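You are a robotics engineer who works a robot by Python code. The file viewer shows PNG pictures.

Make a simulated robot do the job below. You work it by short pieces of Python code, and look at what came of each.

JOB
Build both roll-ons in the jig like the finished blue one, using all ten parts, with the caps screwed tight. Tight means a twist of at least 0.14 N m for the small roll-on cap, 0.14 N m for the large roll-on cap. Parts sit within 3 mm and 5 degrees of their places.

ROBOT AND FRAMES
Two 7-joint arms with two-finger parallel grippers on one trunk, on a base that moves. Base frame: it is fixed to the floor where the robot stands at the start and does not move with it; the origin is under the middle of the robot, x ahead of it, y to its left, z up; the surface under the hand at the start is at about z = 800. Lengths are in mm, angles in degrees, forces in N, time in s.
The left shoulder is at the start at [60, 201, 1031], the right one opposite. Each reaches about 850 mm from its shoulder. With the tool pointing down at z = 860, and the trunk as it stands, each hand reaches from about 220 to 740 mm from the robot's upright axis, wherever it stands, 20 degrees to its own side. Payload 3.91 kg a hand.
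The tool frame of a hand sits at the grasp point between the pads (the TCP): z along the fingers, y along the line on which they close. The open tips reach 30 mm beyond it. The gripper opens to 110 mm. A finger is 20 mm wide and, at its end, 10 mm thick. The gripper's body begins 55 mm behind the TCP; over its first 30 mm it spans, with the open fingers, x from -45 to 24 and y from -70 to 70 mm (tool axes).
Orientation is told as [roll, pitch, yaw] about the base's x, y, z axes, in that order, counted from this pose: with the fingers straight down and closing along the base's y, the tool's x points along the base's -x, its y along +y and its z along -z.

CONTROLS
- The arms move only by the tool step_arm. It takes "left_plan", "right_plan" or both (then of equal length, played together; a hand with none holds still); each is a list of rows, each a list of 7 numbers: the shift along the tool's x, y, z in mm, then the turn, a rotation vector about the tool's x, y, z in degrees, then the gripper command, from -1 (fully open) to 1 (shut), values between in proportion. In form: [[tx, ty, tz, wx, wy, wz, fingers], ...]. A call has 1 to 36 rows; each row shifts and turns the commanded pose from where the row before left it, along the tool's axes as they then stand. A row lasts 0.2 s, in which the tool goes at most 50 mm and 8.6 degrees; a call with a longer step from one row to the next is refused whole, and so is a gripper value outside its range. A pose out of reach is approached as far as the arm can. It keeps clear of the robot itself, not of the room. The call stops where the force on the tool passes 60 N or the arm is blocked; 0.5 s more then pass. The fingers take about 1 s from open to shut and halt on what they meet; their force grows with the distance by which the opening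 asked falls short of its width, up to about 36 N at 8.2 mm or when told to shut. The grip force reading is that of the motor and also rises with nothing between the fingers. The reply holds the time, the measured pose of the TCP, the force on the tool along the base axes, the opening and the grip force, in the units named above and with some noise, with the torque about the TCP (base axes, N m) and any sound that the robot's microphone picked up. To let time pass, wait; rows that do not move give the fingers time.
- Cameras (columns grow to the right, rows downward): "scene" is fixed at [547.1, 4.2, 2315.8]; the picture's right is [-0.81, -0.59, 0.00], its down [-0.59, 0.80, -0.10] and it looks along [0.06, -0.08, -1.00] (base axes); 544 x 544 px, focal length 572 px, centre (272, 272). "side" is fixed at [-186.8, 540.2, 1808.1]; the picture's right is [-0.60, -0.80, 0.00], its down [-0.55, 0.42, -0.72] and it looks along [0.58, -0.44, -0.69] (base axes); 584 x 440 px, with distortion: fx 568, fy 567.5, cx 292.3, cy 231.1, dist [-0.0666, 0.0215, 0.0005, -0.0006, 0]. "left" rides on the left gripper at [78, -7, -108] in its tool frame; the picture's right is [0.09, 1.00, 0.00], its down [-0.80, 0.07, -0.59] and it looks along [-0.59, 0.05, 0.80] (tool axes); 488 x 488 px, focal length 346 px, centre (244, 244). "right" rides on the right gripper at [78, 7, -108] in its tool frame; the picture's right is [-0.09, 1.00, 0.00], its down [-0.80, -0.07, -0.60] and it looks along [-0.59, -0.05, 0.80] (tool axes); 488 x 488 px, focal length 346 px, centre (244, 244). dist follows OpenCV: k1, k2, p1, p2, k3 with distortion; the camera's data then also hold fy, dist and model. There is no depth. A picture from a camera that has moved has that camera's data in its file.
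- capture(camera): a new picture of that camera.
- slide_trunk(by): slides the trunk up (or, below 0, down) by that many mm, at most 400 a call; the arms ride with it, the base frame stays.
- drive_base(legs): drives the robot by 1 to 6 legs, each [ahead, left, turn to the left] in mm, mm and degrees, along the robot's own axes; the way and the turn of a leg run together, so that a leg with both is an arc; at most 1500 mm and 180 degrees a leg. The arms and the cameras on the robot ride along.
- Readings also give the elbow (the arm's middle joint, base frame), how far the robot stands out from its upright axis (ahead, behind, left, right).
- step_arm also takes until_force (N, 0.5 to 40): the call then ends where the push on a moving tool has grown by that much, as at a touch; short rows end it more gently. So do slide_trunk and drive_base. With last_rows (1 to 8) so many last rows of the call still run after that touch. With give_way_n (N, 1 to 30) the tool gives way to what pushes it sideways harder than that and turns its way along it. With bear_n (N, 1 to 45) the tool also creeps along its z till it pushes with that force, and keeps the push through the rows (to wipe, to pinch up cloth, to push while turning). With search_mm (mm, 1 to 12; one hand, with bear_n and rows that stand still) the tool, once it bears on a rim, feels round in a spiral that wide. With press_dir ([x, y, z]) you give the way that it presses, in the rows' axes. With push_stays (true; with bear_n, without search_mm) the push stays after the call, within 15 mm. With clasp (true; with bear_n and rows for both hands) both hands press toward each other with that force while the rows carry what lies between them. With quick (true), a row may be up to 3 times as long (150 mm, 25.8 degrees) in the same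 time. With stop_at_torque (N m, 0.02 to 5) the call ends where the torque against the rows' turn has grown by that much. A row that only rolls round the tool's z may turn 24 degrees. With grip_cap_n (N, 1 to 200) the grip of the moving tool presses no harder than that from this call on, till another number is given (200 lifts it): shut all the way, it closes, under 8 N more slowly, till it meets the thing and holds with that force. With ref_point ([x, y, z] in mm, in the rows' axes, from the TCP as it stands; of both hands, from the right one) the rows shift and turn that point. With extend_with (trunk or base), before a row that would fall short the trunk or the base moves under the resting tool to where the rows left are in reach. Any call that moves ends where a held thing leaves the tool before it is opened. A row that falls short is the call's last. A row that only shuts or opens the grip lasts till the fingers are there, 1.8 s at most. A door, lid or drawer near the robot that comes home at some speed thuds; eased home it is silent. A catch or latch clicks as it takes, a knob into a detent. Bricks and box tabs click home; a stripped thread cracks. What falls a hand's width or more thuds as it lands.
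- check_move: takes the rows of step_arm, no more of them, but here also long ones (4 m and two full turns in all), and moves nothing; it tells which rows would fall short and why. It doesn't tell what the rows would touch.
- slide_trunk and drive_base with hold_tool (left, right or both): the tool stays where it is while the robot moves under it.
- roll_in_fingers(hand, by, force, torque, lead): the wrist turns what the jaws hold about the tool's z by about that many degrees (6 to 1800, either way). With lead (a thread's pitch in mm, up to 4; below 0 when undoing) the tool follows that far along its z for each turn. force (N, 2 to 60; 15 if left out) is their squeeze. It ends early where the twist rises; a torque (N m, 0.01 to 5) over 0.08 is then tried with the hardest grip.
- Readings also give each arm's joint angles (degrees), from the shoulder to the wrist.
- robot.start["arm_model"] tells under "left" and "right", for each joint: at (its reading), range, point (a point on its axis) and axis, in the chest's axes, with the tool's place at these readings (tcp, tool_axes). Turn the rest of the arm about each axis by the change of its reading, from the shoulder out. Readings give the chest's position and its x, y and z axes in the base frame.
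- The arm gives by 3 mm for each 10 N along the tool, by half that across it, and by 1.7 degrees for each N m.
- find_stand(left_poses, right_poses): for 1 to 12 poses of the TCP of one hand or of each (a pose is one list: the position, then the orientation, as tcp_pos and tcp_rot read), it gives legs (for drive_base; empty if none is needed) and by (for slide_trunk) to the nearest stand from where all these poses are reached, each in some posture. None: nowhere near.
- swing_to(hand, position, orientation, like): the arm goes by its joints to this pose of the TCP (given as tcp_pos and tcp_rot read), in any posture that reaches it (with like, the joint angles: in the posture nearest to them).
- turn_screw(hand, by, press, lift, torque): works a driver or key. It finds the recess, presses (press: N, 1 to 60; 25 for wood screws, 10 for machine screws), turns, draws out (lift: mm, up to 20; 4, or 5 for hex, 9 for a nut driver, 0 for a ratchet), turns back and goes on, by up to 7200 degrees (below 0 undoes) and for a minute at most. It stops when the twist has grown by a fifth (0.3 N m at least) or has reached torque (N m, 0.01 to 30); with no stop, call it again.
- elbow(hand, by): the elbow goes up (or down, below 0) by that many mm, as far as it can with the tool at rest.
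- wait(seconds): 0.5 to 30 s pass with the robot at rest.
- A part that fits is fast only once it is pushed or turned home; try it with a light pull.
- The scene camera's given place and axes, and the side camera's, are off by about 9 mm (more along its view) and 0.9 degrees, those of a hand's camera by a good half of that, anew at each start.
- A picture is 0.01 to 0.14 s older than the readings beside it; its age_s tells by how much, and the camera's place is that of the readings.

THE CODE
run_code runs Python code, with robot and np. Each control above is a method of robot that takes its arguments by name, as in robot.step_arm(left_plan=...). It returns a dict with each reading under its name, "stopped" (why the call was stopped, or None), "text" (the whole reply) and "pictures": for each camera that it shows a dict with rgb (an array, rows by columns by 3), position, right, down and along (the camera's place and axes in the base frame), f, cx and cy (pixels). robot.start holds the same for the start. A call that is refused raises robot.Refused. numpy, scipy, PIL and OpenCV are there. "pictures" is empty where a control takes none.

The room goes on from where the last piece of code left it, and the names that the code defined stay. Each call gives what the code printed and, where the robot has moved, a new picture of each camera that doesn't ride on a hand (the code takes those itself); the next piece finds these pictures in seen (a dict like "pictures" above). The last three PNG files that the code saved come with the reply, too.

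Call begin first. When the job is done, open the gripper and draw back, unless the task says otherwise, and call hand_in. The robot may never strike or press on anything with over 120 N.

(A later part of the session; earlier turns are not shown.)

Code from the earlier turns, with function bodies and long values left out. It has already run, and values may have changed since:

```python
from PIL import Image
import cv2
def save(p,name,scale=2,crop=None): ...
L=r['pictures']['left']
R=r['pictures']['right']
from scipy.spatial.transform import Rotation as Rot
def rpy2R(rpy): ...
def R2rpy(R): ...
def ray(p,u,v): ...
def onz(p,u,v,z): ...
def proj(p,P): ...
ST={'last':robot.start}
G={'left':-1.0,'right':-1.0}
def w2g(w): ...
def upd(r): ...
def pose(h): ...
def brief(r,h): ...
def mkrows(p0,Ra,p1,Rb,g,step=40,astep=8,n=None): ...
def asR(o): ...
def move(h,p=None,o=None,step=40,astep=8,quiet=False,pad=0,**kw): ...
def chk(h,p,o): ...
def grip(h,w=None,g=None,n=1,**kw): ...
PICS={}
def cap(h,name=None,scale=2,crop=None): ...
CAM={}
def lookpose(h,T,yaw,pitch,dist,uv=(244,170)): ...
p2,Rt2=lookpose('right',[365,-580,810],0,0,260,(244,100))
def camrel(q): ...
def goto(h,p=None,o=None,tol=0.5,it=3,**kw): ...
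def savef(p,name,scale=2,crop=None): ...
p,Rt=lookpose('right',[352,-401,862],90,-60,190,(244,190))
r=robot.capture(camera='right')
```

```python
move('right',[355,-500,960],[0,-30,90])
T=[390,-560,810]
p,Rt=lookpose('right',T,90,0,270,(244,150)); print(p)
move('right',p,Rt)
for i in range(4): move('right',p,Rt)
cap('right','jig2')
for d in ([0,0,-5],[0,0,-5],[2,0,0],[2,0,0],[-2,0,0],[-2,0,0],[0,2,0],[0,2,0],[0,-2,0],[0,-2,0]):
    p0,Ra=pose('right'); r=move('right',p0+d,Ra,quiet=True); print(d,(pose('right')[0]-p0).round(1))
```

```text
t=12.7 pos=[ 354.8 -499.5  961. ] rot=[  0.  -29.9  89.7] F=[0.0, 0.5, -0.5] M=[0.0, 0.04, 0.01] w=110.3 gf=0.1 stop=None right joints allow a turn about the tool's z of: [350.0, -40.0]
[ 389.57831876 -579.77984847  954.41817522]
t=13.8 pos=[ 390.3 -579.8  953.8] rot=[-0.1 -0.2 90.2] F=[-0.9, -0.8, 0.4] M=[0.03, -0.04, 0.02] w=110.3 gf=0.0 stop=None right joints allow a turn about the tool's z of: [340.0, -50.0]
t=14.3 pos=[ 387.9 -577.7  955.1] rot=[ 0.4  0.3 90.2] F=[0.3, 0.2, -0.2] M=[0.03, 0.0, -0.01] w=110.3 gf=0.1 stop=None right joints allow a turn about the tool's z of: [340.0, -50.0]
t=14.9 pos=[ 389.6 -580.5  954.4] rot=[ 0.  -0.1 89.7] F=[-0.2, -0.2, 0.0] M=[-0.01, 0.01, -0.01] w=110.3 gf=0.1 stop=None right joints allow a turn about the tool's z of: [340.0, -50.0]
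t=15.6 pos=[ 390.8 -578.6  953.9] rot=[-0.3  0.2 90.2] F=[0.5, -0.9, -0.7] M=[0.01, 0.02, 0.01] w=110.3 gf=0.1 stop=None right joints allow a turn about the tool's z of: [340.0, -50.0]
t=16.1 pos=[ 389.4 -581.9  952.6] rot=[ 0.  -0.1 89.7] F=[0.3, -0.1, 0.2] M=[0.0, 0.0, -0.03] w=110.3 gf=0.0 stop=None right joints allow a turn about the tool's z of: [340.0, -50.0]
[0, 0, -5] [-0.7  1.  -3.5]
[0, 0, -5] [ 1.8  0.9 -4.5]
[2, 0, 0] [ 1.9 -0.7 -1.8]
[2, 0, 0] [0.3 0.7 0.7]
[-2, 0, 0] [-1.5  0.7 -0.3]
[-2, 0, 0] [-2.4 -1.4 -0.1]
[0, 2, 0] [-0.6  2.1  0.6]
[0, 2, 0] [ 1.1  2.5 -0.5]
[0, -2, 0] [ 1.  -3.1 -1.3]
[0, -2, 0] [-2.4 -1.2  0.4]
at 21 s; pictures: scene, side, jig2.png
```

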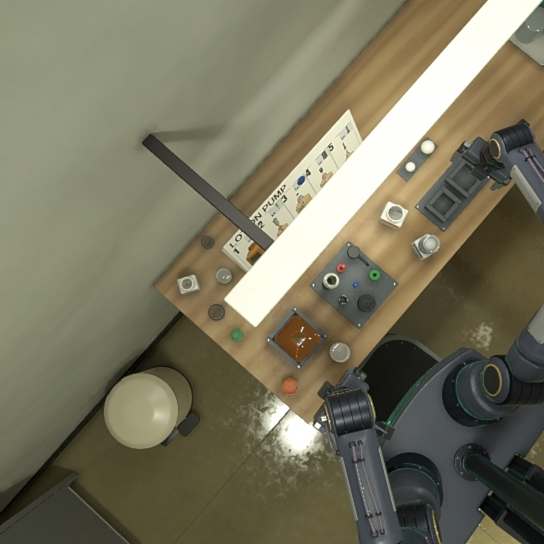

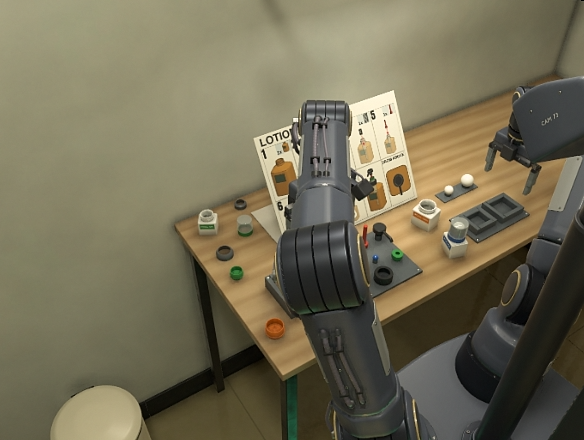

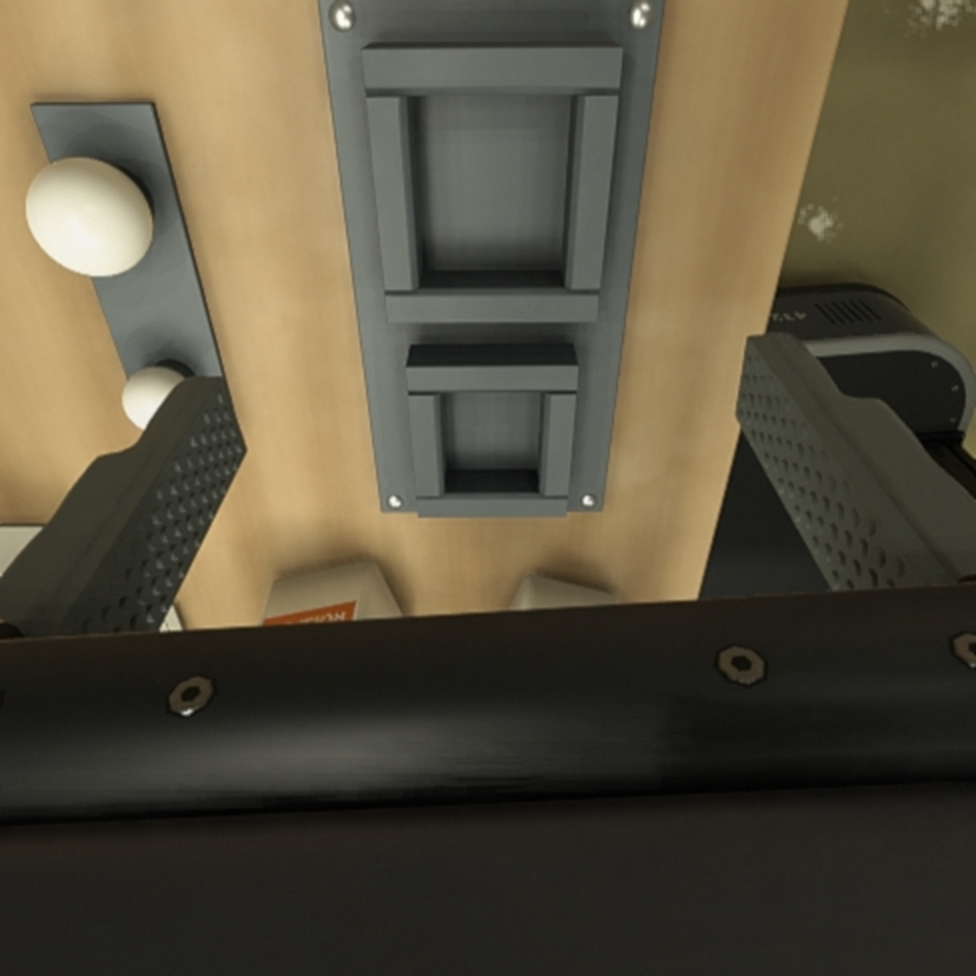

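```python
for i in range(8):
    r=upd(robot.wait(seconds=0.5)); q=robot.capture(camera='right')['pictures']['right']
    print(r['right_tcp_pos'],r['right_tcp_rot'],q['position'],q['along'],r['right_joint angles'],r['chest position'])
for i in range(4):
    r=upd(robot.step_arm(right_plan=[[0,0,0,0,0,0,-1]])); q=robot.capture(camera='right')['pictures']['right']
    print(r['right_tcp_pos'],r['right_tcp_rot'],q['position'],q['along'],r['right_joint angles'],r['chest position'], list(r['pictures']))
```

```text
[387.7, -580.6, 942.4] [0.0, -0.2, 89.8] [ 381.  -656.8 1050.9] [ 0.0538  0.5939 -0.8027] [52.6, 26.5, 13.2, 75.7, -22.6, 66.3, -124.3] [1.9, -1.1, 1031.6]
[387.8, -580.5, 942.4] [0.0, -0.1, 89.8] [ 381.1 -656.8 1050.9] [ 0.0538  0.5938 -0.8027] [52.6, 26.5, 13.2, 75.7, -22.6, 66.3, -124.3] [1.9, -1.1, 1031.6]
[387.8, -580.5, 942.4] [0.0, -0.1, 89.8] [ 381.1 -656.8 1050.9] [ 0.0538  0.5938 -0.8027] [52.6, 26.5, 13.2, 75.7, -22.6, 66.3, -124.3] [1.9, -1.1, 1031.6]
[387.7, -580.5, 942.4] [0.0, -0.2, 89.8] [ 381.  -656.8 1050.9] [ 0.0538  0.5939 -0.8027] [52.6, 26.5, 13.2, 75.7, -22.6, 66.3, -124.3] [1.9, -1.1, 1031.6]
[387.8, -580.5, 942.4] [0.0, -0.2, 89.8] [ 381.1 -656.8 1050.9] [ 0.0538  0.5939 -0.8027] [52.6, 26.5, 13.2, 75.7, -22.6, 66.3, -124.3] [1.9, -1.1, 1031.6]
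[387.8, -580.5, 942.4] [0.0, -0.1, 89.8] [ 381.1 -656.8 1050.9] [ 0.0538  0.5939 -0.8027] [52.6, 26.5, 13.2, 75.7, -22.6, 66.3, -124.3] [1.9, -1.1, 1031.6]
[387.7, -580.5, 942.4] [0.0, -0.2, 89.8] [ 381.  -656.8 1050.9] [ 0.0538  0.5939 -0.8027] [52.6, 26.5, 13.2, 75.7, -22.6, 66.3, -124.3] [1.9, -1.1, 1031.6]
[387.8, -580.5, 942.4] [0.0, -0.1, 89.8] [ 381.1 -656.8 1050.9] [ 0.0538  0.5938 -0.8027] [52.6, 26.5, 13.2, 75.7, -22.6, 66.3, -124.3] [1.9, -1.1, 1031.6]
[387.7, -580.5, 942.4] [0.0, -0.2, 89.8] [ 381.  -656.8 1050.9] [ 0.0538  0.5939 -0.8027] [52.6, 26.5, 13.2, 75.7, -22.6, 66.3, -124.3] [1.9, -1.1, 1031.6] []
[387.8, -580.5, 942.4] [0.0, -0.2, 89.8] [ 381.  -656.8 1050.9] [ 0.0538  0.5939 -0.8027] [52.6, 26.5, 13.2, 75.7, -22.6, 66.3, -124.3] [1.9, -1.1, 1031.6] []
[387.7, -580.5, 942.4] [0.0, -0.2, 89.8] [ 381.  -656.8 1050.9] [ 0.0538  0.5939 -0.8027] [52.6, 26.5, 13.2, 75.7, -22.6, 66.3, -124.3] [1.9, -1.1, 1031.6] []
[387.8, -580.5, 942.4] [0.0, -0.2, 89.8] [ 381.1 -656.8 1050.9] [ 0.0538  0.5939 -0.8027] [52.6, 26.5, 13.2, 75.7, -22.6, 66.3, -124.3] [1.9, -1.1, 1031.6] []
at 26 s; pictures: scene, side
```

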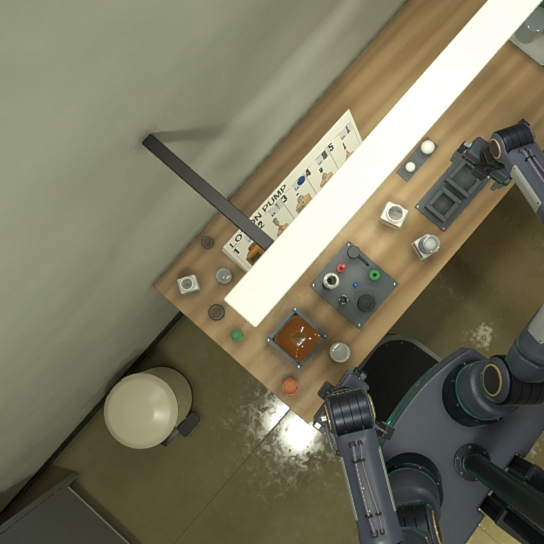

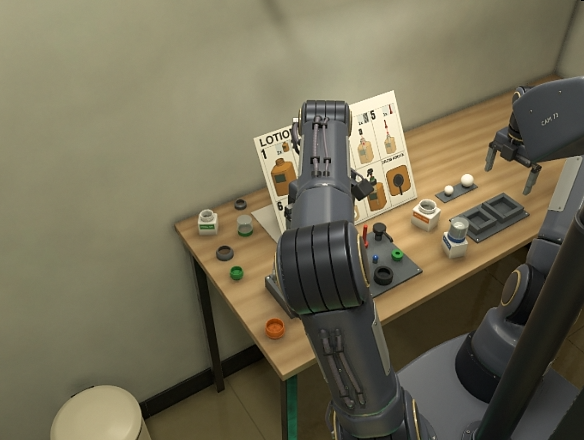

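```python
def feat(q,uv,rad=6):
    g=np.asarray(q['rgb']).astype(float).mean(2)
    u,v=uv
    for _ in range(3):
        u0,v0=int(round(u)),int(round(v))
        w=g[v0-rad:v0+rad+1,u0-rad:u0+rad+1]; w=np.clip(w-np.median(w)-25,0,None)
        yy,xx=np.mgrid[-rad:rad+1,-rad:rad+1]
        u,v=u0+(w*xx).sum()/w.sum(),v0+(w*yy).sum()/w.sum()
    return np.array([u,v])
def track(q0,q1,box=(160,20,320,260)):
    a=cv2.cvtColor(np.asarray(q0['rgb']),cv2.COLOR_RGB2GRAY);b=cv2.cvtColor(np.asarray(q1['rgb']),cv2.COLOR_RGB2GRAY)
    m=np.zeros_like(a);m[box[1]:box[3],box[0]:box[2]]=255
    pts=cv2.goodFeaturesToTrack(a,40,0.03,8,mask=m)
    p1,st,_=cv2.calcOpticalFlowPyrLK(a,b,pts,None,winSize=(15,15))
    A=np.array([onz(q0,*x[0],815) for x in pts]);B=np.array([onz(q1,*x[0],815) for x in p1])
    return np.median(B-A,0).round(2)
q0=cap('right')
for d in ([2,0,0],[2,0,0],[-2,0,0],[-2,0,0],[0,2,0],[0,-2,0],[0,0,2],[0,0,-2],[0,0,0.2],[0,0,-0.2]):
    r=upd(robot.step_arm(right_plan=[[*d,0,0,0,-1]])); q=cap('right')
    r2=upd(robot.wait(seconds=0.5)); q2=cap('right')
    print(d,r['right_tcp_pos'],r2['right_tcp_pos'],r2['right_tcp_rot'],q2['position'],camrel(q2),track(q0,q2))
```

```text
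[2, 0, 0] [389.3, -582.1, 941.7] [389.3, -582.2, 941.8] [0.0, -0.2, 89.8] [ 382.7 -659.2 1049.7] [  76.6    6.3 -108.2] [1.4  0.33 0.  ]
[2, 0, 0] [389.7, -585.0, 945.0] [389.7, -584.9, 944.8] [0.0, -0.2, 89.8] [ 382.6 -662.8 1053. ] [  77.5    6.8 -108.5] [ 1.16 -0.83  0.  ]
[-2, 0, 0] [389.8, -582.3, 943.9] [389.9, -582.3, 943.9] [0.0, -0.2, 89.8] [ 382.6 -659.3 1051.4] [  76.6    7.  -107.8] [0.46 0.64 0.  ]
[-2, 0, 0] [390.7, -582.1, 943.0] [390.7, -582.1, 943.1] [0.0, -0.1, 89.8] [ 381.7 -658.7 1050.7] [  76.4    8.7 -107.7] [-0.13  0.38  0.  ]
[0, 2, 0] [389.0, -581.1, 943.0] [389.0, -581.1, 942.8] [0.0, -0.1, 89.8] [ 380.1 -658.6 1050.7] [  77.3    8.6 -108. ] [ 0.41 -0.68  0.  ]
[0, -2, 0] [389.0, -581.1, 942.7] [389.0, -581.0, 942.7] [0.0, -0.2, 89.8] [ 380.2 -658.5 1050.6] [  77.2    8.5 -108.2] [ 0.55 -0.63  0.  ]
[0, 0, 2] [388.6, -581.9, 942.1] [388.9, -581.9, 942.2] [0.0, -0.1, 89.9] [ 381.1 -660.  1048.5] [  77.9    7.7 -106.4] [ 0.33 -1.46  0.  ]
[0, 0, -2] [388.4, -580.1, 941.8] [388.4, -580.0, 941.8] [0.0, 0.0, 89.9] [ 381.5 -657.8 1050.3] [  77.8    6.8 -108.5] [1.01 0.1  0.  ]
[0, 0, 0.2] [388.4, -580.0, 941.7] [388.4, -580.0, 941.7] [0.0, -0.1, 89.9] [ 381.5 -657.8 1050.2] [  77.6    6.8 -108.6] [0.89 0.05 0.  ]
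[0, 0, -0.2] [389.1, -580.7, 943.8] [389.2, -580.7, 943.9] [0.0, -0.1, 89.9] [ 381.2 -658.  1050.6] [  77.1    7.9 -106.8] [ 0.52 -0.13  0.  ]
at 36 s; pictures: scene, side
```

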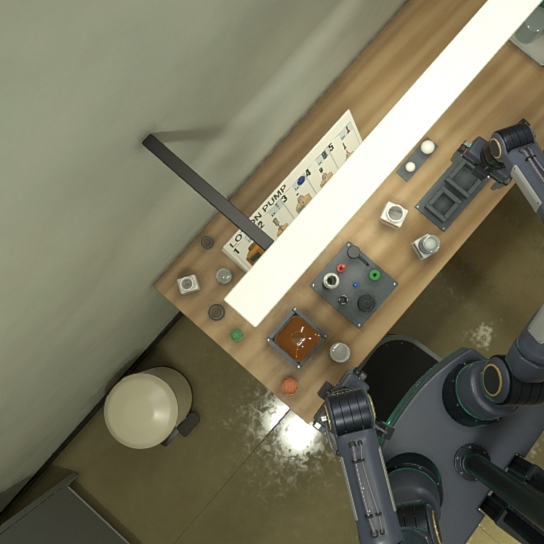

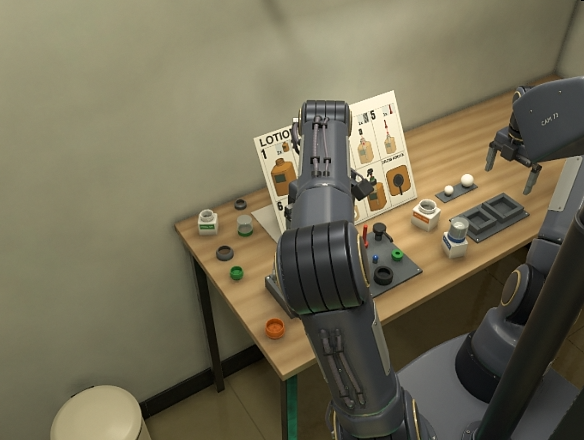

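```python
CMD={}
CMD['right']=[np.array([389.0,-580.3,942.8]),rpy2R([0,-0.15,89.85])]
CMD['left']=[np.array([372.0,58.3,1138.3]),rpy2R([0.15,-0.05,0])]
LOG=[]
def apply_rows(h,rows):
    p,R=CMD[h]
    for r in rows:
        p=p+R@np.array(r[:3]); R=R@Rot.from_rotvec(r[3:6],degrees=True).as_matrix()
    CMD[h]=[p,R]
def resync(h):
    CMD[h]=list(pose(h))
def dev(h):
    p,R=pose(h); return p-CMD[h][0],Rot.from_matrix(R@CMD[h][1].T).as_rotvec(degrees=True)
def mv(h,p=None,o=None,step=40,astep=8,quiet=False,pad=0,n=None,**kw):
    p0,Ra=CMD[h]
    p=p0 if p is None else np.asarray(p,float)
    Rb=Ra if o is None else asR(o)
    rows=mkrows(p0,Ra,p,Rb,G[h],step,astep,n)+[[0,0,0,0,0,0,G[h]]]*pad
    while rows:
        r=upd(robot.step_arm(**{h+'_plan':rows[:36]},**kw)); apply_rows(h,rows[:36]); rows=rows[36:]
        if r['stopped']: break
    d,a=dev(h); LOG.append((h,CMD[h][0].copy(),d,a))
    if r['stopped'] or np.linalg.norm(d)>8:
        print('STOP/DEV',d.round(1),a.round(1)); resync(h); brief(r,h)
    elif not quiet: print('dev',d.round(1),a.round(1),end=' '); brief(r,h)
    return r
def cap(h,name=None,scale=2,crop=None,sv=True):
    p=robot.capture(camera=h)['pictures'][h]
    if h in G: p['tcp']=pose(h); p['cmd']=(CMD[h][0].copy(),CMD[h][1].copy()); p['h']=h
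    if name:
        PICS[name]=p
        if sv: save(p,name+'.png',scale,crop)
    return p
def chk(h,p,o):
    p0,Ra=CMD[h]
    rows=mkrows(p0,Ra,p,asR(o),G[h],60,12)
    r=robot.check_move(**{h+'_plan':rows}); return r['text']
for h in CAM: CAM[h]['p']=np.array([77.5,7.6 if h=='right' else -7,-107.7])
def sheet(names,fn,cols=4,scale=0.75,crop=(0,0,488,320)):
    ims=[Image.fromarray(np.asarray(PICS[n]['rgb'])).crop(crop) for n in names]
    w,hh=int(ims[0].width*scale),int(ims[0].height*scale)
    o=Image.new('RGB',(w*cols,hh*((len(ims)+cols-1)//cols)))
    for i,im in enumerate(ims): o.paste(im.resize((w,hh),Image.LANCZOS),((i%cols)*w,(i//cols)*hh))
    o.save(fn)
TB=[495,-600,825]
views=[(90,0,240,(244,120)),(90,-25,240,(244,180)),(135,0,240,(244,110)),(135,15,250,(280,80)),(170,10,240,(244,90)),(90,20,260,(200,80)),(45,0,240,(244,140)),(45,-25,250,(260,200)),(0,0,240,(244,100)),(0,0,240,(244,230)),(0,-20,260,(200,120)),(0,20,300,(300,100)),(-45,0,240,(244,120)),(-80,0,240,(244,100)),(-45,15,260,(244,220))]
for v in views:
    p,Rt=lookpose('right',TB,*v); print(v,p.round(),chk('right',p,Rt)[:100])
```

```text
(90, 0, 240, (244, 120)) [ 496. -592.  947.] every row is in reach
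(90, -25, 240, (244, 180)) [ 493. -670.  911.] right hand would fall short: row 3 (row 3: joint 4 at its end (1 is at the shoulder); short by 40.0 
(135, 0, 240, (244, 110)) [ 486. -589.  949.] every row is in reach
(135, 15, 250, (280, 80)) [ 470. -538.  950.] every row is in reach
(170, 10, 240, (244, 90)) [ 449. -589.  945.] right hand would fall short: row 7 (row 7: joint 7 at its end (1 is at the shoulder); short by 6.0 m
(90, 20, 260, (200, 80)) [ 468. -522.  952.] every row is in reach
(45, 0, 240, (244, 140)) [ 493. -602.  943.] every row is in reach
(45, -25, 250, (260, 200)) [ 439. -667.  906.] every row is in reach
(0, 0, 240, (244, 100)) [ 515. -602.  950.] every row is in reach
(0, 0, 240, (244, 230)) [ 438. -595.  916.] every row is in reach
(0, -20, 260, (200, 120)) [ 453. -570.  958.] every row is in reach
(0, 20, 300, (300, 100)) [ 559. -645.  994.] right hand would fall short: row 6, 7, 8 (row 6: joint 4 at its end (1 is at the shoulder); short by
(-45, 0, 240, (244, 120)) [ 500. -607.  947.] every row is in reach
(-80, 0, 240, (244, 100)) [ 496. -620.  950.] every row is in reach
(-45, 15, 260, (244, 220)) [ 477. -575.  949.] every row is in reach
at 36 s; pictures: scene, side
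```

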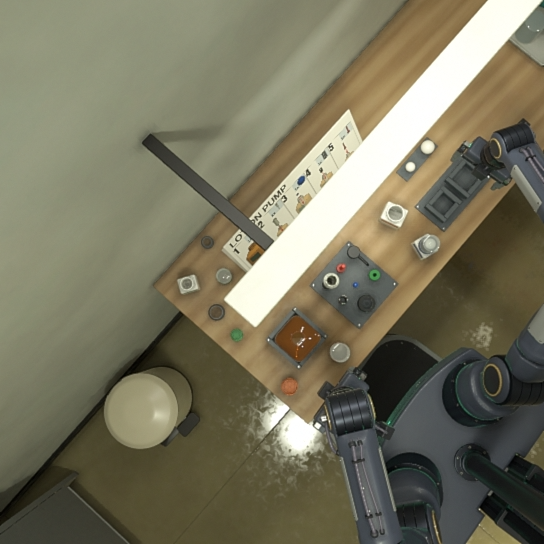

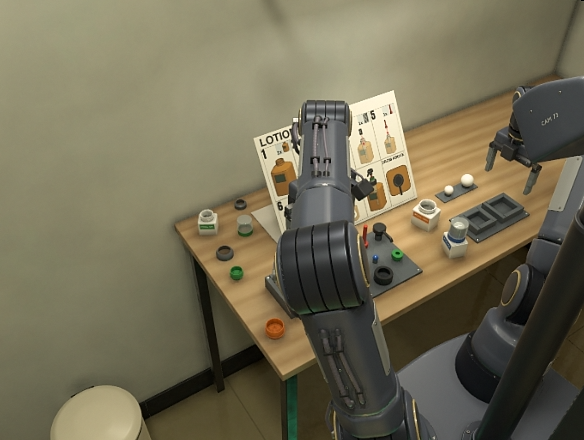

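```python
print('board corner',onz(PICS['a1'],290,192,800).round())
views=[(90,0,240,(244,120)),(90,0,280,(330,90)),(135,0,240,(244,110)),(135,12,250,(280,80)),(90,15,260,(200,80)),(45,0,240,(244,140)),(45,-20,250,(260,170)),(0,0,240,(244,100)),(0,0,250,(244,230)),(0,-20,260,(200,120)),(0,10,300,(300,180)),(-45,0,240,(244,120)),(-80,0,240,(244,100)),(-45,15,260,(244,220)),(0,0,300,(150,120))]
calR=[]
for i,v in enumerate(views):
    p,Rt=lookpose('right',TB,*v)
    t=chk('right',p,Rt)
    if 'every row' not in t: print('skip',v); continue
    mv('right',p,Rt,quiet=True,pad=2); print(v,dev('right')[0].round(1),dev('right')[1].round(2),ST['last']['chest position'])
    cap('right',f'cr{i}',sv=False); calR.append(f'cr{i}')
sheet(calR,'sheet.png')
```

```text
board corner [ 562. -456.  800.]
(90, 0, 240, (244, 120)) [-1.   0.9 -0.6] [ 0.1 -0.  -0.1] [2.2, -1.1, 1031.6]
(90, 0, 280, (330, 90)) [ 1.9 -1.1 -0.7] [ 0.1 -0.  -0.1] [2.3, -1.1, 1031.6]
(135, 0, 240, (244, 110)) [ 1.2 -2.2 -0.9] [-0.14  0.14  0.2 ] [2.2, -1.1, 1031.6]
(135, 12, 250, (280, 80)) [-0.3 -0.6 -1.6] [-0.   -0.14  0.02] [2.1, -1.1, 1031.6]
(90, 15, 260, (200, 80)) [ 0.3 -0.7  0. ] [ 0.1  -0.19 -0.15] [2.2, -0.7, 1032.0]
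(45, 0, 240, (244, 140)) [-1.7 -0.   0.3] [ 0.14  0.14 -0.1 ] [2.3, -0.8, 1032.0]
(45, -20, 250, (260, 170)) [0.  1.  0.1] [ 0. -0. -0.] [2.1, -1.1, 1032.0]
(0, 0, 240, (244, 100)) [ 1.5 -1.1 -0.2] [-0.1 -0.2 -0. ] [2.3, -0.9, 1032.0]
(0, 0, 250, (244, 230)) [-1.2 -0.5 -0.9] [ 0.  -0.1  0.1] [2.3, -0.9, 1032.0]
(0, -20, 260, (200, 120)) [ 0.9 -1.7 -0.2] [0.09 0.1  0.03] [2.0, -0.9, 1032.0]
(0, 10, 300, (300, 180)) [-0.5 -1.9  1.2] [ 0.1   0.   -0.02] [2.3, -0.8, 1032.0]
(-45, 0, 240, (244, 120)) [-0.5 -1.9 -0.7] [-0.07  0.21 -0.2 ] [2.4, -0.9, 1032.0]
(-80, 0, 240, (244, 100)) [ 0.3 -0.6 -0.1] [0.05 0.31 0.1 ] [2.4, -0.9, 1032.0]
(-45, 15, 260, (244, 220)) [-1.6 -2.4 -0.2] [ 0.14 -0.14  0.05] [2.4, -0.9, 1032.0]
(0, 0, 300, (150, 120)) [-1.4 -1.4  1.2] [0.3 0.  0.1] [2.1, -1.7, 1030.3]
at 58 s; pictures: scene, side, sheet.png
```

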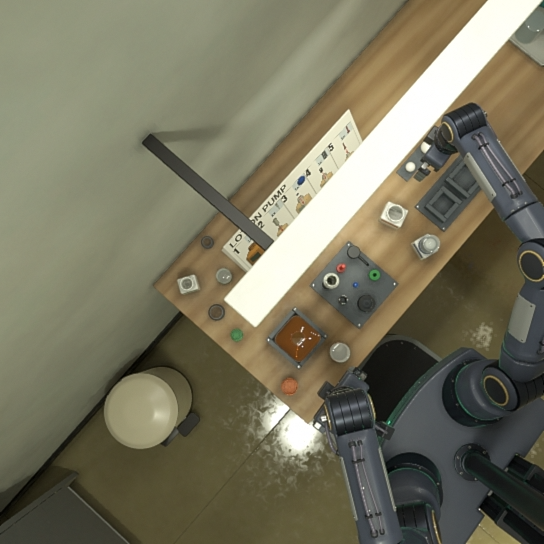

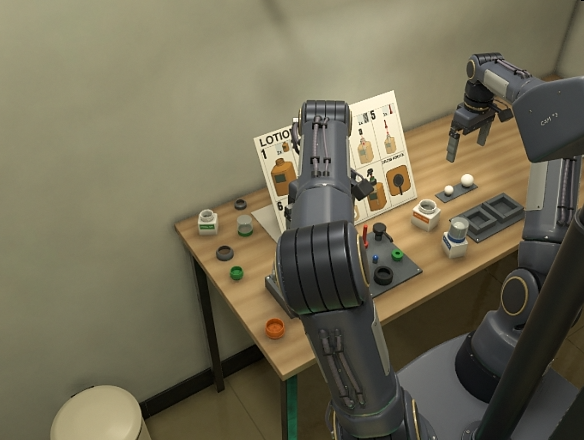

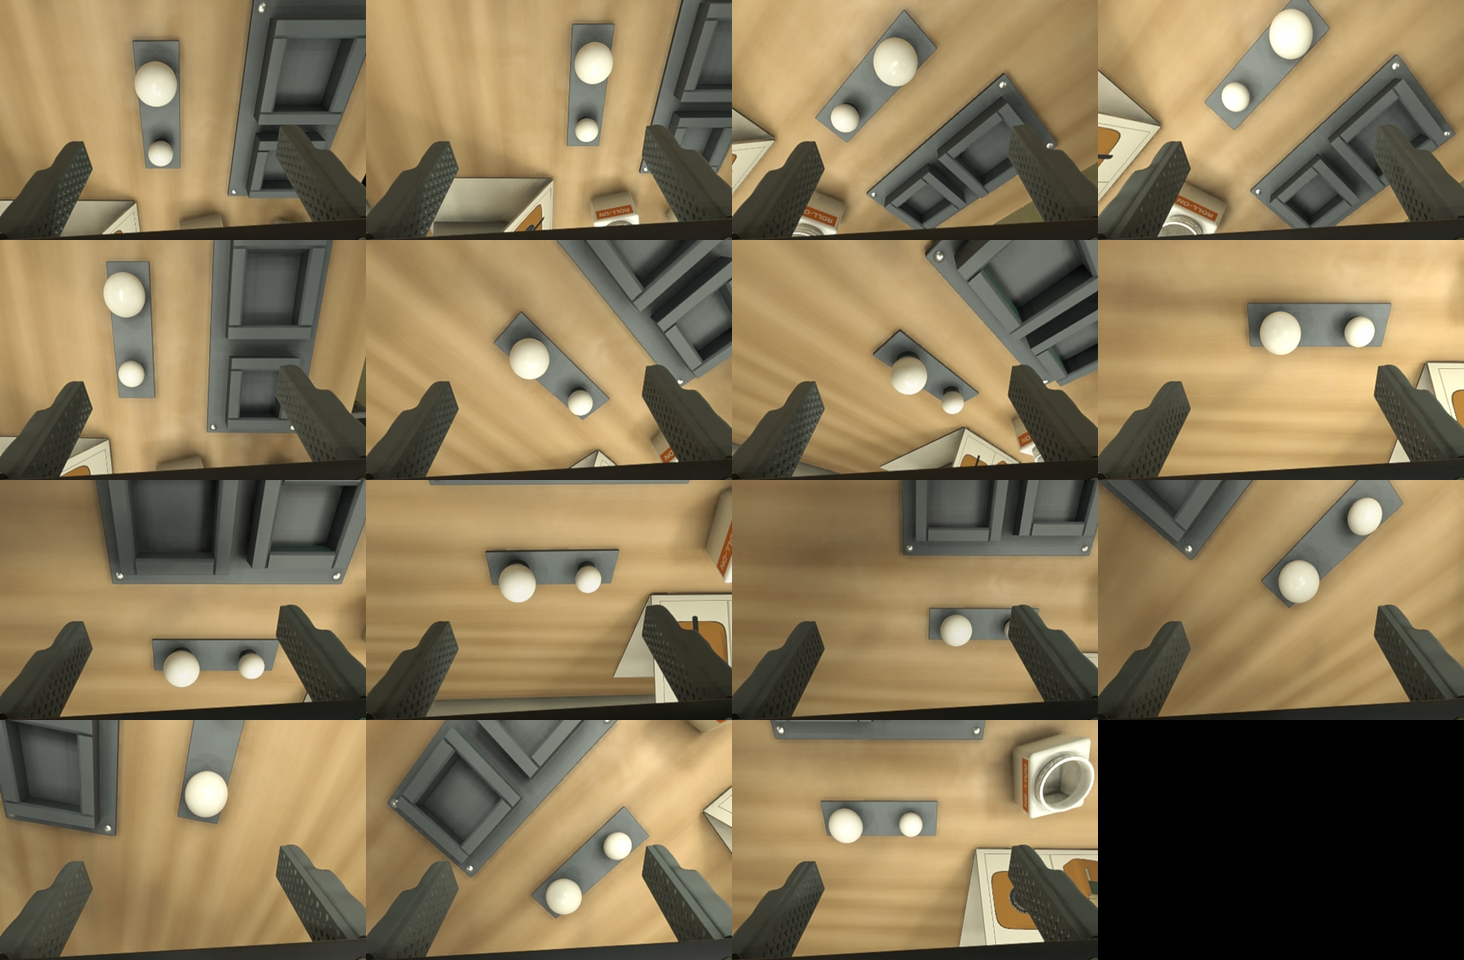

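```python
from scipy.optimize import least_squares
from scipy.ndimage import map_coordinates, gaussian_filter
F=346.2
def pix2dir(uv):
    uv=np.atleast_2d(uv); d=np.c_[(uv[:,0]-244)/F,(uv[:,1]-244)/F,np.ones(len(uv))]; return d/np.linalg.norm(d,axis=1,keepdims=True)
def dir2pix(d):
    d=np.atleast_2d(d); return np.c_[244+F*d[:,0]/d[:,2],244+F*d[:,1]/d[:,2]]
def samp(ch,uv): # uv in continuous coords with pixel centre at +0.5
    return map_coordinates(ch,[uv[...,1]-0.5,uv[...,0]-0.5],order=1,mode='nearest')
def fitball(q,uv0,ang0):
    im=np.asarray(q['rgb']).astype(float); ch=gaussian_filter(im[...,2],0.6)
    # blob centre first
    m=(ch>0.5*(np.percentile(ch[max(0,int(uv0[1])-6):int(uv0[1])+6,int(uv0[0])-6:int(uv0[0])+6],80)+110)).astype(np.uint8)
    c=pix2dir(uv0)[0]; a=ang0
    for it,rng in enumerate((0.5,0.3,0.15,0.1)):
        e1=np.cross(c,[0,1,0]);e1/=np.linalg.norm(e1);e2=np.cross(c,e1)
        pts=[];ws=[]
        for th in np.linspace(0,2*np.pi,72,endpoint=False):
            aa=a*np.linspace(1-rng,1+rng,61)
            d=np.cos(aa)[:,None]*c+np.sin(aa)[:,None]*(np.cos(th)*e1+np.sin(th)*e2)
            s=samp(ch,dir2pix(d)); g=-np.gradient(gaussian_filter(s,2)); k=np.argmax(g)
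            if 0<k<60: pts.append(d[k]);ws.append(g[k])
        pts=np.array(pts)
        f=lambda x:(np.arccos(pts@pix2dir(x[:2])[0])-x[2])*F
        s=least_squares(f,[*dir2pix(c)[0],a],loss='cauchy',f_scale=0.4 if it else 1.5,x_scale=[1,1,.003])
        c=pix2dir(s.x[:2])[0];a=s.x[2]
    return s.x[:2],a,np.median(np.abs(s.fun)),len(pts)
B0={'L':(np.array([495,-628,828.]),17.5),'S':(np.array([500,-558,822.]),12.5)}
def ballobs(names,B0):
    obs=[]
    for n in names:
        q=PICS[n]
        for b,(P,rad) in B0.items():
            uv=proj(q,P); 
            if not(25<uv[1]<270): continue
            a=np.arcsin(rad/np.linalg.norm(P-q['position']))
            uv2,a2,res,k=fitball(q,uv,a)
            print(n,b,uv.round(1),uv2.round(1),round(a*F,1),round(a2*F,2),round(res,2),k)
            if res<0.3 and k>55: obs.append((n,b,uv2,a2))
    return obs
print(onz(PICS['cr7'],(1280-1098)/.75,(332-240)/.75,828),onz(PICS['cr7'],(1359-1098)/.75,(331-240)/.75,822))
obsR=ballobs(calR,B0)
```

```text
[ 510.20478307 -603.05324521  828.        ] [ 517.36934665 -532.91266191  822.        ]
cr0 L [238.7  72.2] [245.9  67.6] 26.3 21.3 0.78 71
cr0 S [241.4 176. ] [247.1 172.7] 16.8 18.71 1.19 70
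cr1 L [335.2  46.7] [346.8  43.7] 22.2 22.06 1.08 71
cr1 S [321.5 145.6] [328.  146.4] 14.7 18.58 0.71 72
cr2 L [273.6  77.6] [280.4  87. ] 26.0 26.54 1.22 71
cr2 S [199.9 153.5] [198.5 155.8] 17.0 19.81 0.81 71
cr3 L [311.7  39.1] [327.2  30.5] 24.2 32.3 1.55 66
cr3 S [233.5 124.2] [231.9 123.5] 17.1 25.73 1.24 69
cr4 L [192.5  32.8] [191.3  25.3] 23.1 18.43 0.74 57
cr4 S [200.7 145.2] [208.1 146.9] 16.3 15.9 0.63 64
cr5 L [208.4 115.9] [209.8 143.4] 26.0 29.88 0.9 60
cr5 S [283. 182.] [283.8 183.6] 16.9 8.31 0.47 58
cr6 L [228.  154.5] [225.2 152.6] 25.8 22.99 0.76 43
cr6 S [294.2 195.8] [283.7 195.3] 15.6 20.31 0.75 46
cr7 L [201.2 102. ] [190.  112.6] 25.5 22.81 0.98 66
cr7 S [311.   97.6] [305.7 105.8] 17.6 17.51 0.79 71
cr8 L [204.5 236. ] [199.8 235.6] 24.3 18.77 0.81 66
cr8 S [301.5 230. ] [299.2 233.2] 16.9 19.44 0.77 68
cr9 L [160.6 127.3] [156.1 116.2] 23.1 20.76 0.74 67
cr9 S [260.3 119.1] [261.7 115.9] 16.5 19.16 1.01 70
cr10 L [268.7 184.4] [257.7 187.9] 20.4 20.76 1.24 64
cr10 S [350.7 181.5] [349.5 185. ] 13.8 13.24 0.48 64
cr11 L [220.6 152.6] [210.8 158.3] 24.9 29.61 1.03 68
cr11 S [298.   68.4] [301.5  76.9] 18.2 17.94 0.8 71
cr12 L [240.1 141.9] [241.1 151.9] 24.7 27.73 1.08 68
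cr13 L [221.4 247.6] [221.2 255.1] 22.8 21.51 0.71 67
cr13 S [287.6 180.8] [287.2 185.5] 16.8 11.57 0.53 70
cr14 L [116.4 124.5] [108.8 125.3] 19.7 17.55 0.75 67
cr14 S [205.6 120.8] [207.4 125.4] 14.6 15.49 0.62 70
at 58 s; pictures: none, as the robot has not moved
```

```python
B0={'L':(np.array([510,-603,828.]),17.5),'S':(np.array([517,-533,822.]),12.5)}
obsR=ballobs(calR,B0)
def handeye(obs,h,src):
    def unpack(x): return CAM[h]['p']+x[:3],Rot.from_rotvec(x[3:6],degrees=True).as_matrix()@CAM[h]['R'],{'L':(x[6:9],x[9]),'S':(x[10:13],x[13])}
    def f(x):
        cp,cR,B=unpack(x);res=[]
        for n,b,uv,a in obs:
            t,Rt=src(PICS[n])
            d=cR.T@(Rt.T@(B[b][0]-t)-cp); D=np.linalg.norm(d)
            res+=list((dir2pix(d)[0]-uv)*D/F)+[(np.arcsin(B[b][1]/D)-a)*D*3]
        return np.array(res)
    x0=np.r_[np.zeros(6),B0['L'][0],17.5,B0['S'][0],12.5]
    s=least_squares(f,x0); sd=np.sqrt(np.diag(np.linalg.inv(s.jac.T@s.jac)))*s.fun.std()
    print('rms',s.fun.reshape(-1,3).std(0).round(2),'x',s.x.round(2),'sd',sd.round(2))
    return unpack(s.x),s
def src_cam(q):
    h=q['h'];Rt=np.stack([q['right'],q['down'],q['along']],1)@CAM[h]['R'].T
    return q['position']-Rt@CAM[h]['p'],Rt
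for nm,src in (('cmd',lambda q:q['cmd']),('tcp',lambda q:q['tcp']),('cam',src_cam)):
    print(nm); handeye(obsR,'right',src)
```

```text
cr0 L [219.3 117.1] [208.  112.9] 25.6 26.14 0.09 72
cr0 S [222.7 207.3] [214.3 205. ] 16.0 16.42 0.15 72
cr1 L [311.6  88.8] [303.4  85. ] 22.1 22.7 0.08 72
cr1 S [300. 176.] [294.3 173.7] 14.3 14.75 0.13 72
cr2 L [228.4  94.1] [218.2  83.8] 25.8 26.46 0.1 72
cr2 S [160.2 164.5] [150.9 157.9] 16.5 16.95 0.12 72
cr3 L [266.3  56.6] [257.3  47. ] 24.5 25.1 0.08 72
cr3 S [192.3 136.3] [183.7 129.8] 16.8 17.16 0.13 72
cr4 L [175.7  78.1] [166.2  74.1] 23.2 23.77 0.09 72
cr4 S [183.  181.1] [175.5 178.9] 15.9 16.33 0.11 72
cr5 L [225.1 157.6] [218.1 158.9] 25.1 25.6 0.14 72
cr5 S [291.2 216.1] [285.6 217.2] 15.9 16.32 0.17 72
cr6 L [242.5 183.5] [235.5 181.3] 23.8 24.26 0.11 72
cr6 S [299.4 218.2] [294. 217.] 14.4 14.73 0.12 72
cr7 L [242.7 122.4] [243.2 125. ] 25.3 25.71 0.09 72
cr7 S [347.9 120.8] [348.4 123. ] 16.9 17.33 0.17 72
cr8 L [241.2 250.1] [242.  251.9] 23.7 24.04 0.14 72
cr8 S [334.5 246.2] [334.9 248.3] 16.0 16.33 0.17 72
cr9 L [200.  141.3] [202.  138.2] 22.8 23.1 0.14 72
cr9 S [294.6 135.4] [296.2 132.9] 15.8 16.07 0.11 72
cr10 L [298.8 199. ] [298.8 200.9] 20.0 20.32 0.13 72
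cr10 S [378.8 198.2] [379.8 199. ] 13.3 14.31 0.47 62
cr11 L [261.6 138.6] [267.7 136.2] 25.3 25.72 0.1 72
cr11 S [348.5  52.7] [355.3  49.5] 17.9 18.26 0.07 72
cr12 L [266.8 105.8] [275.   99.9] 25.4 25.98 0.08 72
cr13 L [257.6 236.2] [263.7 235.5] 23.2 23.66 0.09 72
cr13 S [328.9 169.6] [335.3 168.3] 16.6 16.91 0.07 72
cr14 L [152.  140.3] [151.9 141.6] 20.0 20.34 0.09 72
cr14 S [238.5 138.9] [238.5 139.9] 14.4 14.7 0.1 72
cmd
rms [1.08 1.07 0.17] x [-2.9400e+00  2.3800e+00  6.8800e+00  5.2000e-01 -5.6000e-01 -2.5000e-01
  5.1565e+02 -6.0120e+02  8.2455e+02  1.7650e+01  5.2157e+02 -5.3168e+02
  8.1973e+02  1.2600e+01] sd [1.82 1.87 1.58 0.4  0.44 0.25 0.29 0.26 1.09 0.11 0.37 0.36 1.16 0.1 ]
tcp
rms [0.38 0.37 0.14] x [-2.8800e+00  4.6000e-01  3.0700e+00  7.0000e-02 -3.5000e-01 -4.2000e-01
  5.1569e+02 -6.0205e+02  8.2549e+02  1.7810e+01  5.2145e+02 -5.3215e+02
  8.2084e+02  1.2700e+01] sd [0.65 0.67 0.56 0.14 0.15 0.09 0.1  0.09 0.39 0.04 0.13 0.13 0.42 0.04]
cam
rms [0.63 0.57 0.11] x [-1.1100e+00  2.4000e-01  5.4700e+00 -4.0000e-02 -7.1000e-01 -2.6000e-01
  5.1560e+02 -6.0193e+02  8.2335e+02  1.7860e+01  5.2157e+02 -5.3170e+02
  8.1893e+02  1.2740e+01] sd [0.99 1.03 0.88 0.22 0.24 0.14 0.16 0.15 0.61 0.06 0.21 0.2  0.64 0.06]
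at 58 s; pictures: none, as the robot has not moved
```

```python
np.set_printoptions(suppress=True,precision=2,linewidth=160)
def src_mix(q):
    t,Rt=q['tcp']; t2,R2=src_cam(q); t3,R3=q['cmd']
    Rm=Rot.from_matrix([Rt,R2]).mean().as_matrix()
    return t,Rm
(cp,cR,BALL),s=handeye(obsR,'right',src_mix)
CAL={'right':dict(p=cp,R=cR)}
def cq(q,src=None):
    t,Rt=(src or src_mix)(q); c=CAL[q['h']]; Rc=Rt@c['R']
    return dict(rgb=q['rgb'],position=t+Rt@c['p'],right=Rc[:,0],down=Rc[:,1],along=Rc[:,2],f=F,cx=244,cy=244)
def vispos(q,BALL):
    c=cq(q);res=[]
    ob=[]
    for b,(P,rad) in BALL.items():
        uv,a,_,_=fitball(q,proj(c,P),np.arcsin(rad/np.linalg.norm(P-c['position']))); ob.append((P,rad,uv,a))
    def f(x):
        c2=dict(c);c2['position']=c['position']+x;o=[]
        for P,rad,uv,a in ob: o+=list(proj(c2,P)-uv)+[(np.arcsin(rad/np.linalg.norm(P-c2['position']))-a)*F*2]
        return o
    return q['tcp'][0]+least_squares(f,np.zeros(3)).x
mv('right',[515,-570,920],[0,0,0])
for d,n in [([0,0,0],1),([1,0,0],1),([1,0,0],1),([1,0,0],1),([0,1,0],1),([0,1,0],1),([0,1,0],1),([0,0,.1],1),([0,0,.1],1),([0,0,.1],1),([0,0,.1],1),([0,0,-5],5),([0,0,-5],5),([-3,0,0],6),([0,-3,0],6),([0,0,10],1)]:
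    mv('right',CMD['right'][0]+d,n=n,quiet=True); q=cap('right'); v=vispos(q,BALL)
    print(d,n,'read-cmd',(q['tcp'][0]-q['cmd'][0]).round(1),'vis-cmd',(v-q['cmd'][0]).round(1),'cam-cmd',(src_cam(q)[0]-q['cmd'][0]).round(1),dev('right')[1].round(1))
```

```text
rms [0.39 0.35 0.15] x [  -2.85   -0.02    3.     -0.01   -0.36   -0.46  515.67 -602.09  825.64   17.81  521.39 -532.22  821.06   12.7 ] sd [0.63 0.65 0.55 0.14 0.15 0.09 0.1  0.09 0.38 0.04 0.13 0.13 0.41 0.03]
dev [ 0.3 -4.4 -0.6] [0.3 0.  0.1] t=59.5 pos=[ 515.3 -574.4  919.4] rot=[0.3 0.  0.1] F=[0.2, 0.2, 0.2] M=[0.03, 0.01, -0.04] w=110.3 gf=0.0 stop=None right joints allow a turn about the tool's z of: [220.0, -150.0]
[0, 0, 0] 1 read-cmd [ 0.4 -4.6 -0.7] vis-cmd [-0.7 -4.  -0.5] cam-cmd [-0.7 -4.3 -0.4] [0.3 0.  0.1]
[1, 0, 0] 1 read-cmd [ 0.6 -4.4  0.8] vis-cmd [-0.5 -3.7  0.4] cam-cmd [ 0.  -2.9  1.1] [0.3 0.  0.1]
[1, 0, 0] 1 read-cmd [ 0.1 -2.5 -0.7] vis-cmd [-0.3 -3.2 -0. ] cam-cmd [ 0.2 -2.6  0.8] [0.3 0.  0.1]
[1, 0, 0] 1 read-cmd [-0.4 -2.7 -0.9] vis-cmd [-0.8 -3.3 -0.1] cam-cmd [-0.3 -2.7  0.6] [0.3 0.  0.1]
[0, 1, 0] 1 read-cmd [ 0.9 -2.1 -0.1] vis-cmd [-0.1 -2.9 -0.3] cam-cmd [ 0.6 -2.3 -0.7] [0.3 0.  0.1]
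[0, 1, 0] 1 read-cmd [-0.4 -2.4 -0.3] vis-cmd [-0.5 -2.6 -0.2] cam-cmd [ 0.2 -2.4  0.6] [0.3 0.  0.1]
[0, 1, 0] 1 read-cmd [ 0.6 -2.4 -0.3] vis-cmd [ 0.2 -2.  -0.2] cam-cmd [ 0.4 -1.8  1.1] [0.3 0.  0.1]
[0, 0, 0.1] 1 read-cmd [ 0.6 -2.5 -0.5] vis-cmd [ 0.2 -2.1 -0.3] cam-cmd [ 0.4 -2.   0.9] [0.3 0.  0.1]
[0, 0, 0.1] 1 read-cmd [-1.1 -2.3  0.8] vis-cmd [-0.9 -2.   0. ] cam-cmd [-0.6 -2.2  0.8] [0.3 0.  0.1]
[0, 0, 0.1] 1 read-cmd [-0.9 -1.8  1.1] vis-cmd [-0.8 -1.6  0.5] cam-cmd [-0.4 -1.7  1.1] [0.3 0.  0.1]
[0, 0, 0.1] 1 read-cmd [-0.4 -0.  -0.4] vis-cmd [-0.8 -0.8 -0.1] cam-cmd [ 0.2 -1.1  1. ] [0.3 0.  0.1]
[0, 0, -5] 5 read-cmd [-1.6 -1.2  1.3] vis-cmd [-1.2 -1.   1.1] cam-cmd [-0.7 -0.4  1.9] [0.3 0.  0.1]
[0, 0, -5] 5 read-cmd [-0.6 -0.   0.7] vis-cmd [-0.2 -0.9  0.6] cam-cmd [-1.  -1.1  0.4] [0.3 0.  0.1]
[-3, 0, 0] 6 read-cmd [-0.9 -2.2  0.6] vis-cmd [-1.  -1.8  0.6] cam-cmd [-2.1 -0.9  0.6] [0.3 0.  0.1]
[0, -3, 0] 6 read-cmd [-1.1 -0.9  0.3] vis-cmd [-1.2 -1.3 -0.4] cam-cmd [-2.  -1.2  0.7] [0.3 0.  0.1]
[0, 0, 10] 1 read-cmd [-2.2 -0.6  0.4] vis-cmd [-1.4 -0.8  0.5] cam-cmd [-0.9 -0.6  0.9] [0.3 0.  0.1]
at 71 s; pictures: scene, side
```

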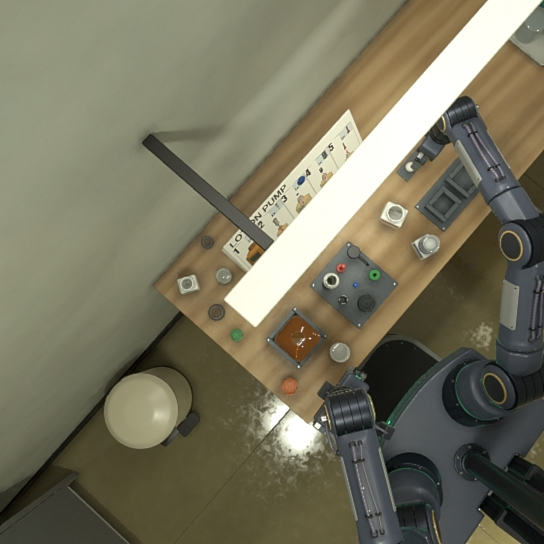

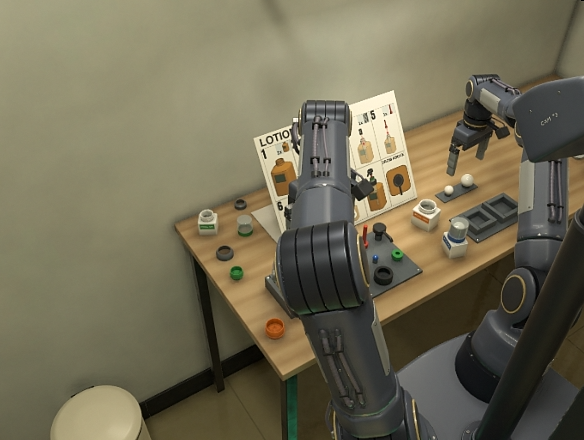

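```python
EST={h:[np.zeros(3),4.0] for h in G}   # offset true-cmd and its variance
def kf(h,dist):
    e,P=EST[h]; P=P+(0.25 if dist<15 else min(3,0.25+dist/40.))
    m=dev(h)[0]; K=P/(P+0.3); EST[h]=[e+K*(m-e),(1-K)*P]
def here(h): return CMD[h][0]+EST[h][0]
def resync(h):
    CMD[h]=list(pose(h)); EST[h]=[np.zeros(3),0.5]
def go(h,p=None,o=None,tol=0.6,it=2,quiet=False,**kw):
    p=here(h) if p is None else np.asarray(p,float)
    dist=np.linalg.norm(p-here(h))
    if o is not None: dist+=2*np.linalg.norm(Rot.from_matrix(CMD[h][1].T@asR(o)).as_rotvec(degrees=True))
    r=mv(h,p-EST[h][0],o,quiet=True,**kw)
    if not r['stopped']:
        kf(h,dist)
        for i in range(it):
            if np.linalg.norm(here(h)-p)<tol: break
            r=mv(h,p-EST[h][0],None,quiet=True); kf(h,1)
            if r['stopped']: break
    if not quiet: print('est',here(h).round(1),end=' '); brief(r,h)
    return r
def brief(r,h):
    s=f"t={r['time']} pos={np.round(r[h+'_tcp_pos'],1)} rot={np.round(r[h+'_tcp_rot'],1)} F={r[h+'_contact_force']} M={r[h+'_moment']} w={r[h+'_grip_width']} gf={r[h+'_grip_force']} stop={r['stopped']}"
    known=('time','left_','right_','trunk travel','robot x','stands out','chest ','right joints allow','left joints allow')
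    ex=[l for l in r['text'].split('\n') if not l.startswith(known)]
    print(s,*ex)
def ortho(q,z,cx,cy,half=60,ppm=6,grid=10,c=None):
    c=c or cq(q); n=int(2*half*ppm)
    # picture: up=+x, left=+y
    a=(np.arange(n)+0.5)/ppm-half
    X,Y=np.meshgrid(cx-a,cy-a,indexing='ij')
    uv=proj(c,np.stack([X,Y,np.full_like(X,z)],-1)).astype(np.float32)
    im=cv2.remap(np.asarray(q['rgb']),uv[...,0]-0.5,uv[...,1]-0.5,cv2.INTER_CUBIC)
    im=np.ascontiguousarray(im)
    if grid:
        for g in np.arange(np.ceil((cx-half)/grid)*grid,cx+half,grid):
            r=int((cx-g+half)*ppm); cv2.line(im,(0,r),(8,r),(255,255,0),1); cv2.putText(im,str(int(g)),(10,r+4),0,0.35,(255,255,0),1)
            for g2 in np.arange(np.ceil((cy-half)/grid)*grid,cy+half,grid):
                cc=int((cy-g2+half)*ppm); cv2.circle(im,(cc,r),1,(255,255,0),-1)
        for g in np.arange(np.ceil((cy-half)/grid)*grid,cy+half,grid):
            r=int((cy-g+half)*ppm); cv2.line(im,(r,0),(r,8),(255,255,0),1); cv2.putText(im,str(int(g)),(r-14,20),0,0.35,(255,255,0),1)
    return im
def tile(ims,fn,cols=2):
    hh=max(i.shape[0] for i in ims);w=max(i.shape[1] for i in ims)
    o=np.zeros((hh*((len(ims)+cols-1)//cols),w*cols,3),np.uint8)
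    for k,i in enumerate(ims): o[(k//cols)*hh:(k//cols)*hh+i.shape[0],(k%cols)*w:(k%cols)*w+i.shape[1]]=i
    Image.fromarray(o).save(fn)
JC=[385,-555,820]
for i,v in enumerate([(0,0,230,(244,110)),(90,5,240,(244,130)),(-80,5,250,(244,130))]):
    p,Rt=lookpose('right',JC,*v); p[2]=max(p[2],945); print(p,chk('right',p,Rt))
    if i==2: go('right',p,[0,0,0],quiet=True)
    go('right',p,Rt,it=0); cap('right',f'j{i}')
```

```text
[ 401.84 -556.87  945.  ] every row is in reach
est [ 399.9 -559.7  944.8] t=72.2 pos=[ 399.8 -559.8  944.8] rot=[ 0.  -0.3  0.1] F=[-0.5, 0.1, 0.4] M=[0.02, 0.0, 0.0] w=110.3 gf=0.2 stop=None
[ 385.59 -542.05  945.  ] every row is in reach
est [ 386.9 -541.5  945.2] t=75.0 pos=[ 387.  -541.4  945.2] rot=[ 0.1  4.9 90.2] F=[0.2, -0.3, -0.1] M=[0.02, 0.02, -0.01] w=110.3 gf=0.1 stop=None
[ 386.56 -565.55  949.22] every row is in reach
est [ 387.1 -565.8  948.6] t=81.7 pos=[ 387.1 -565.8  948.5] rot=[ -0.2   5.  -80. ] F=[0.2, -0.1, -0.2] M=[-0.03, 0.03, 0.01] w=110.3 gf=0.2 stop=None
at 82 s; pictures: scene, side, j0.png, j1.png, j2.png
```

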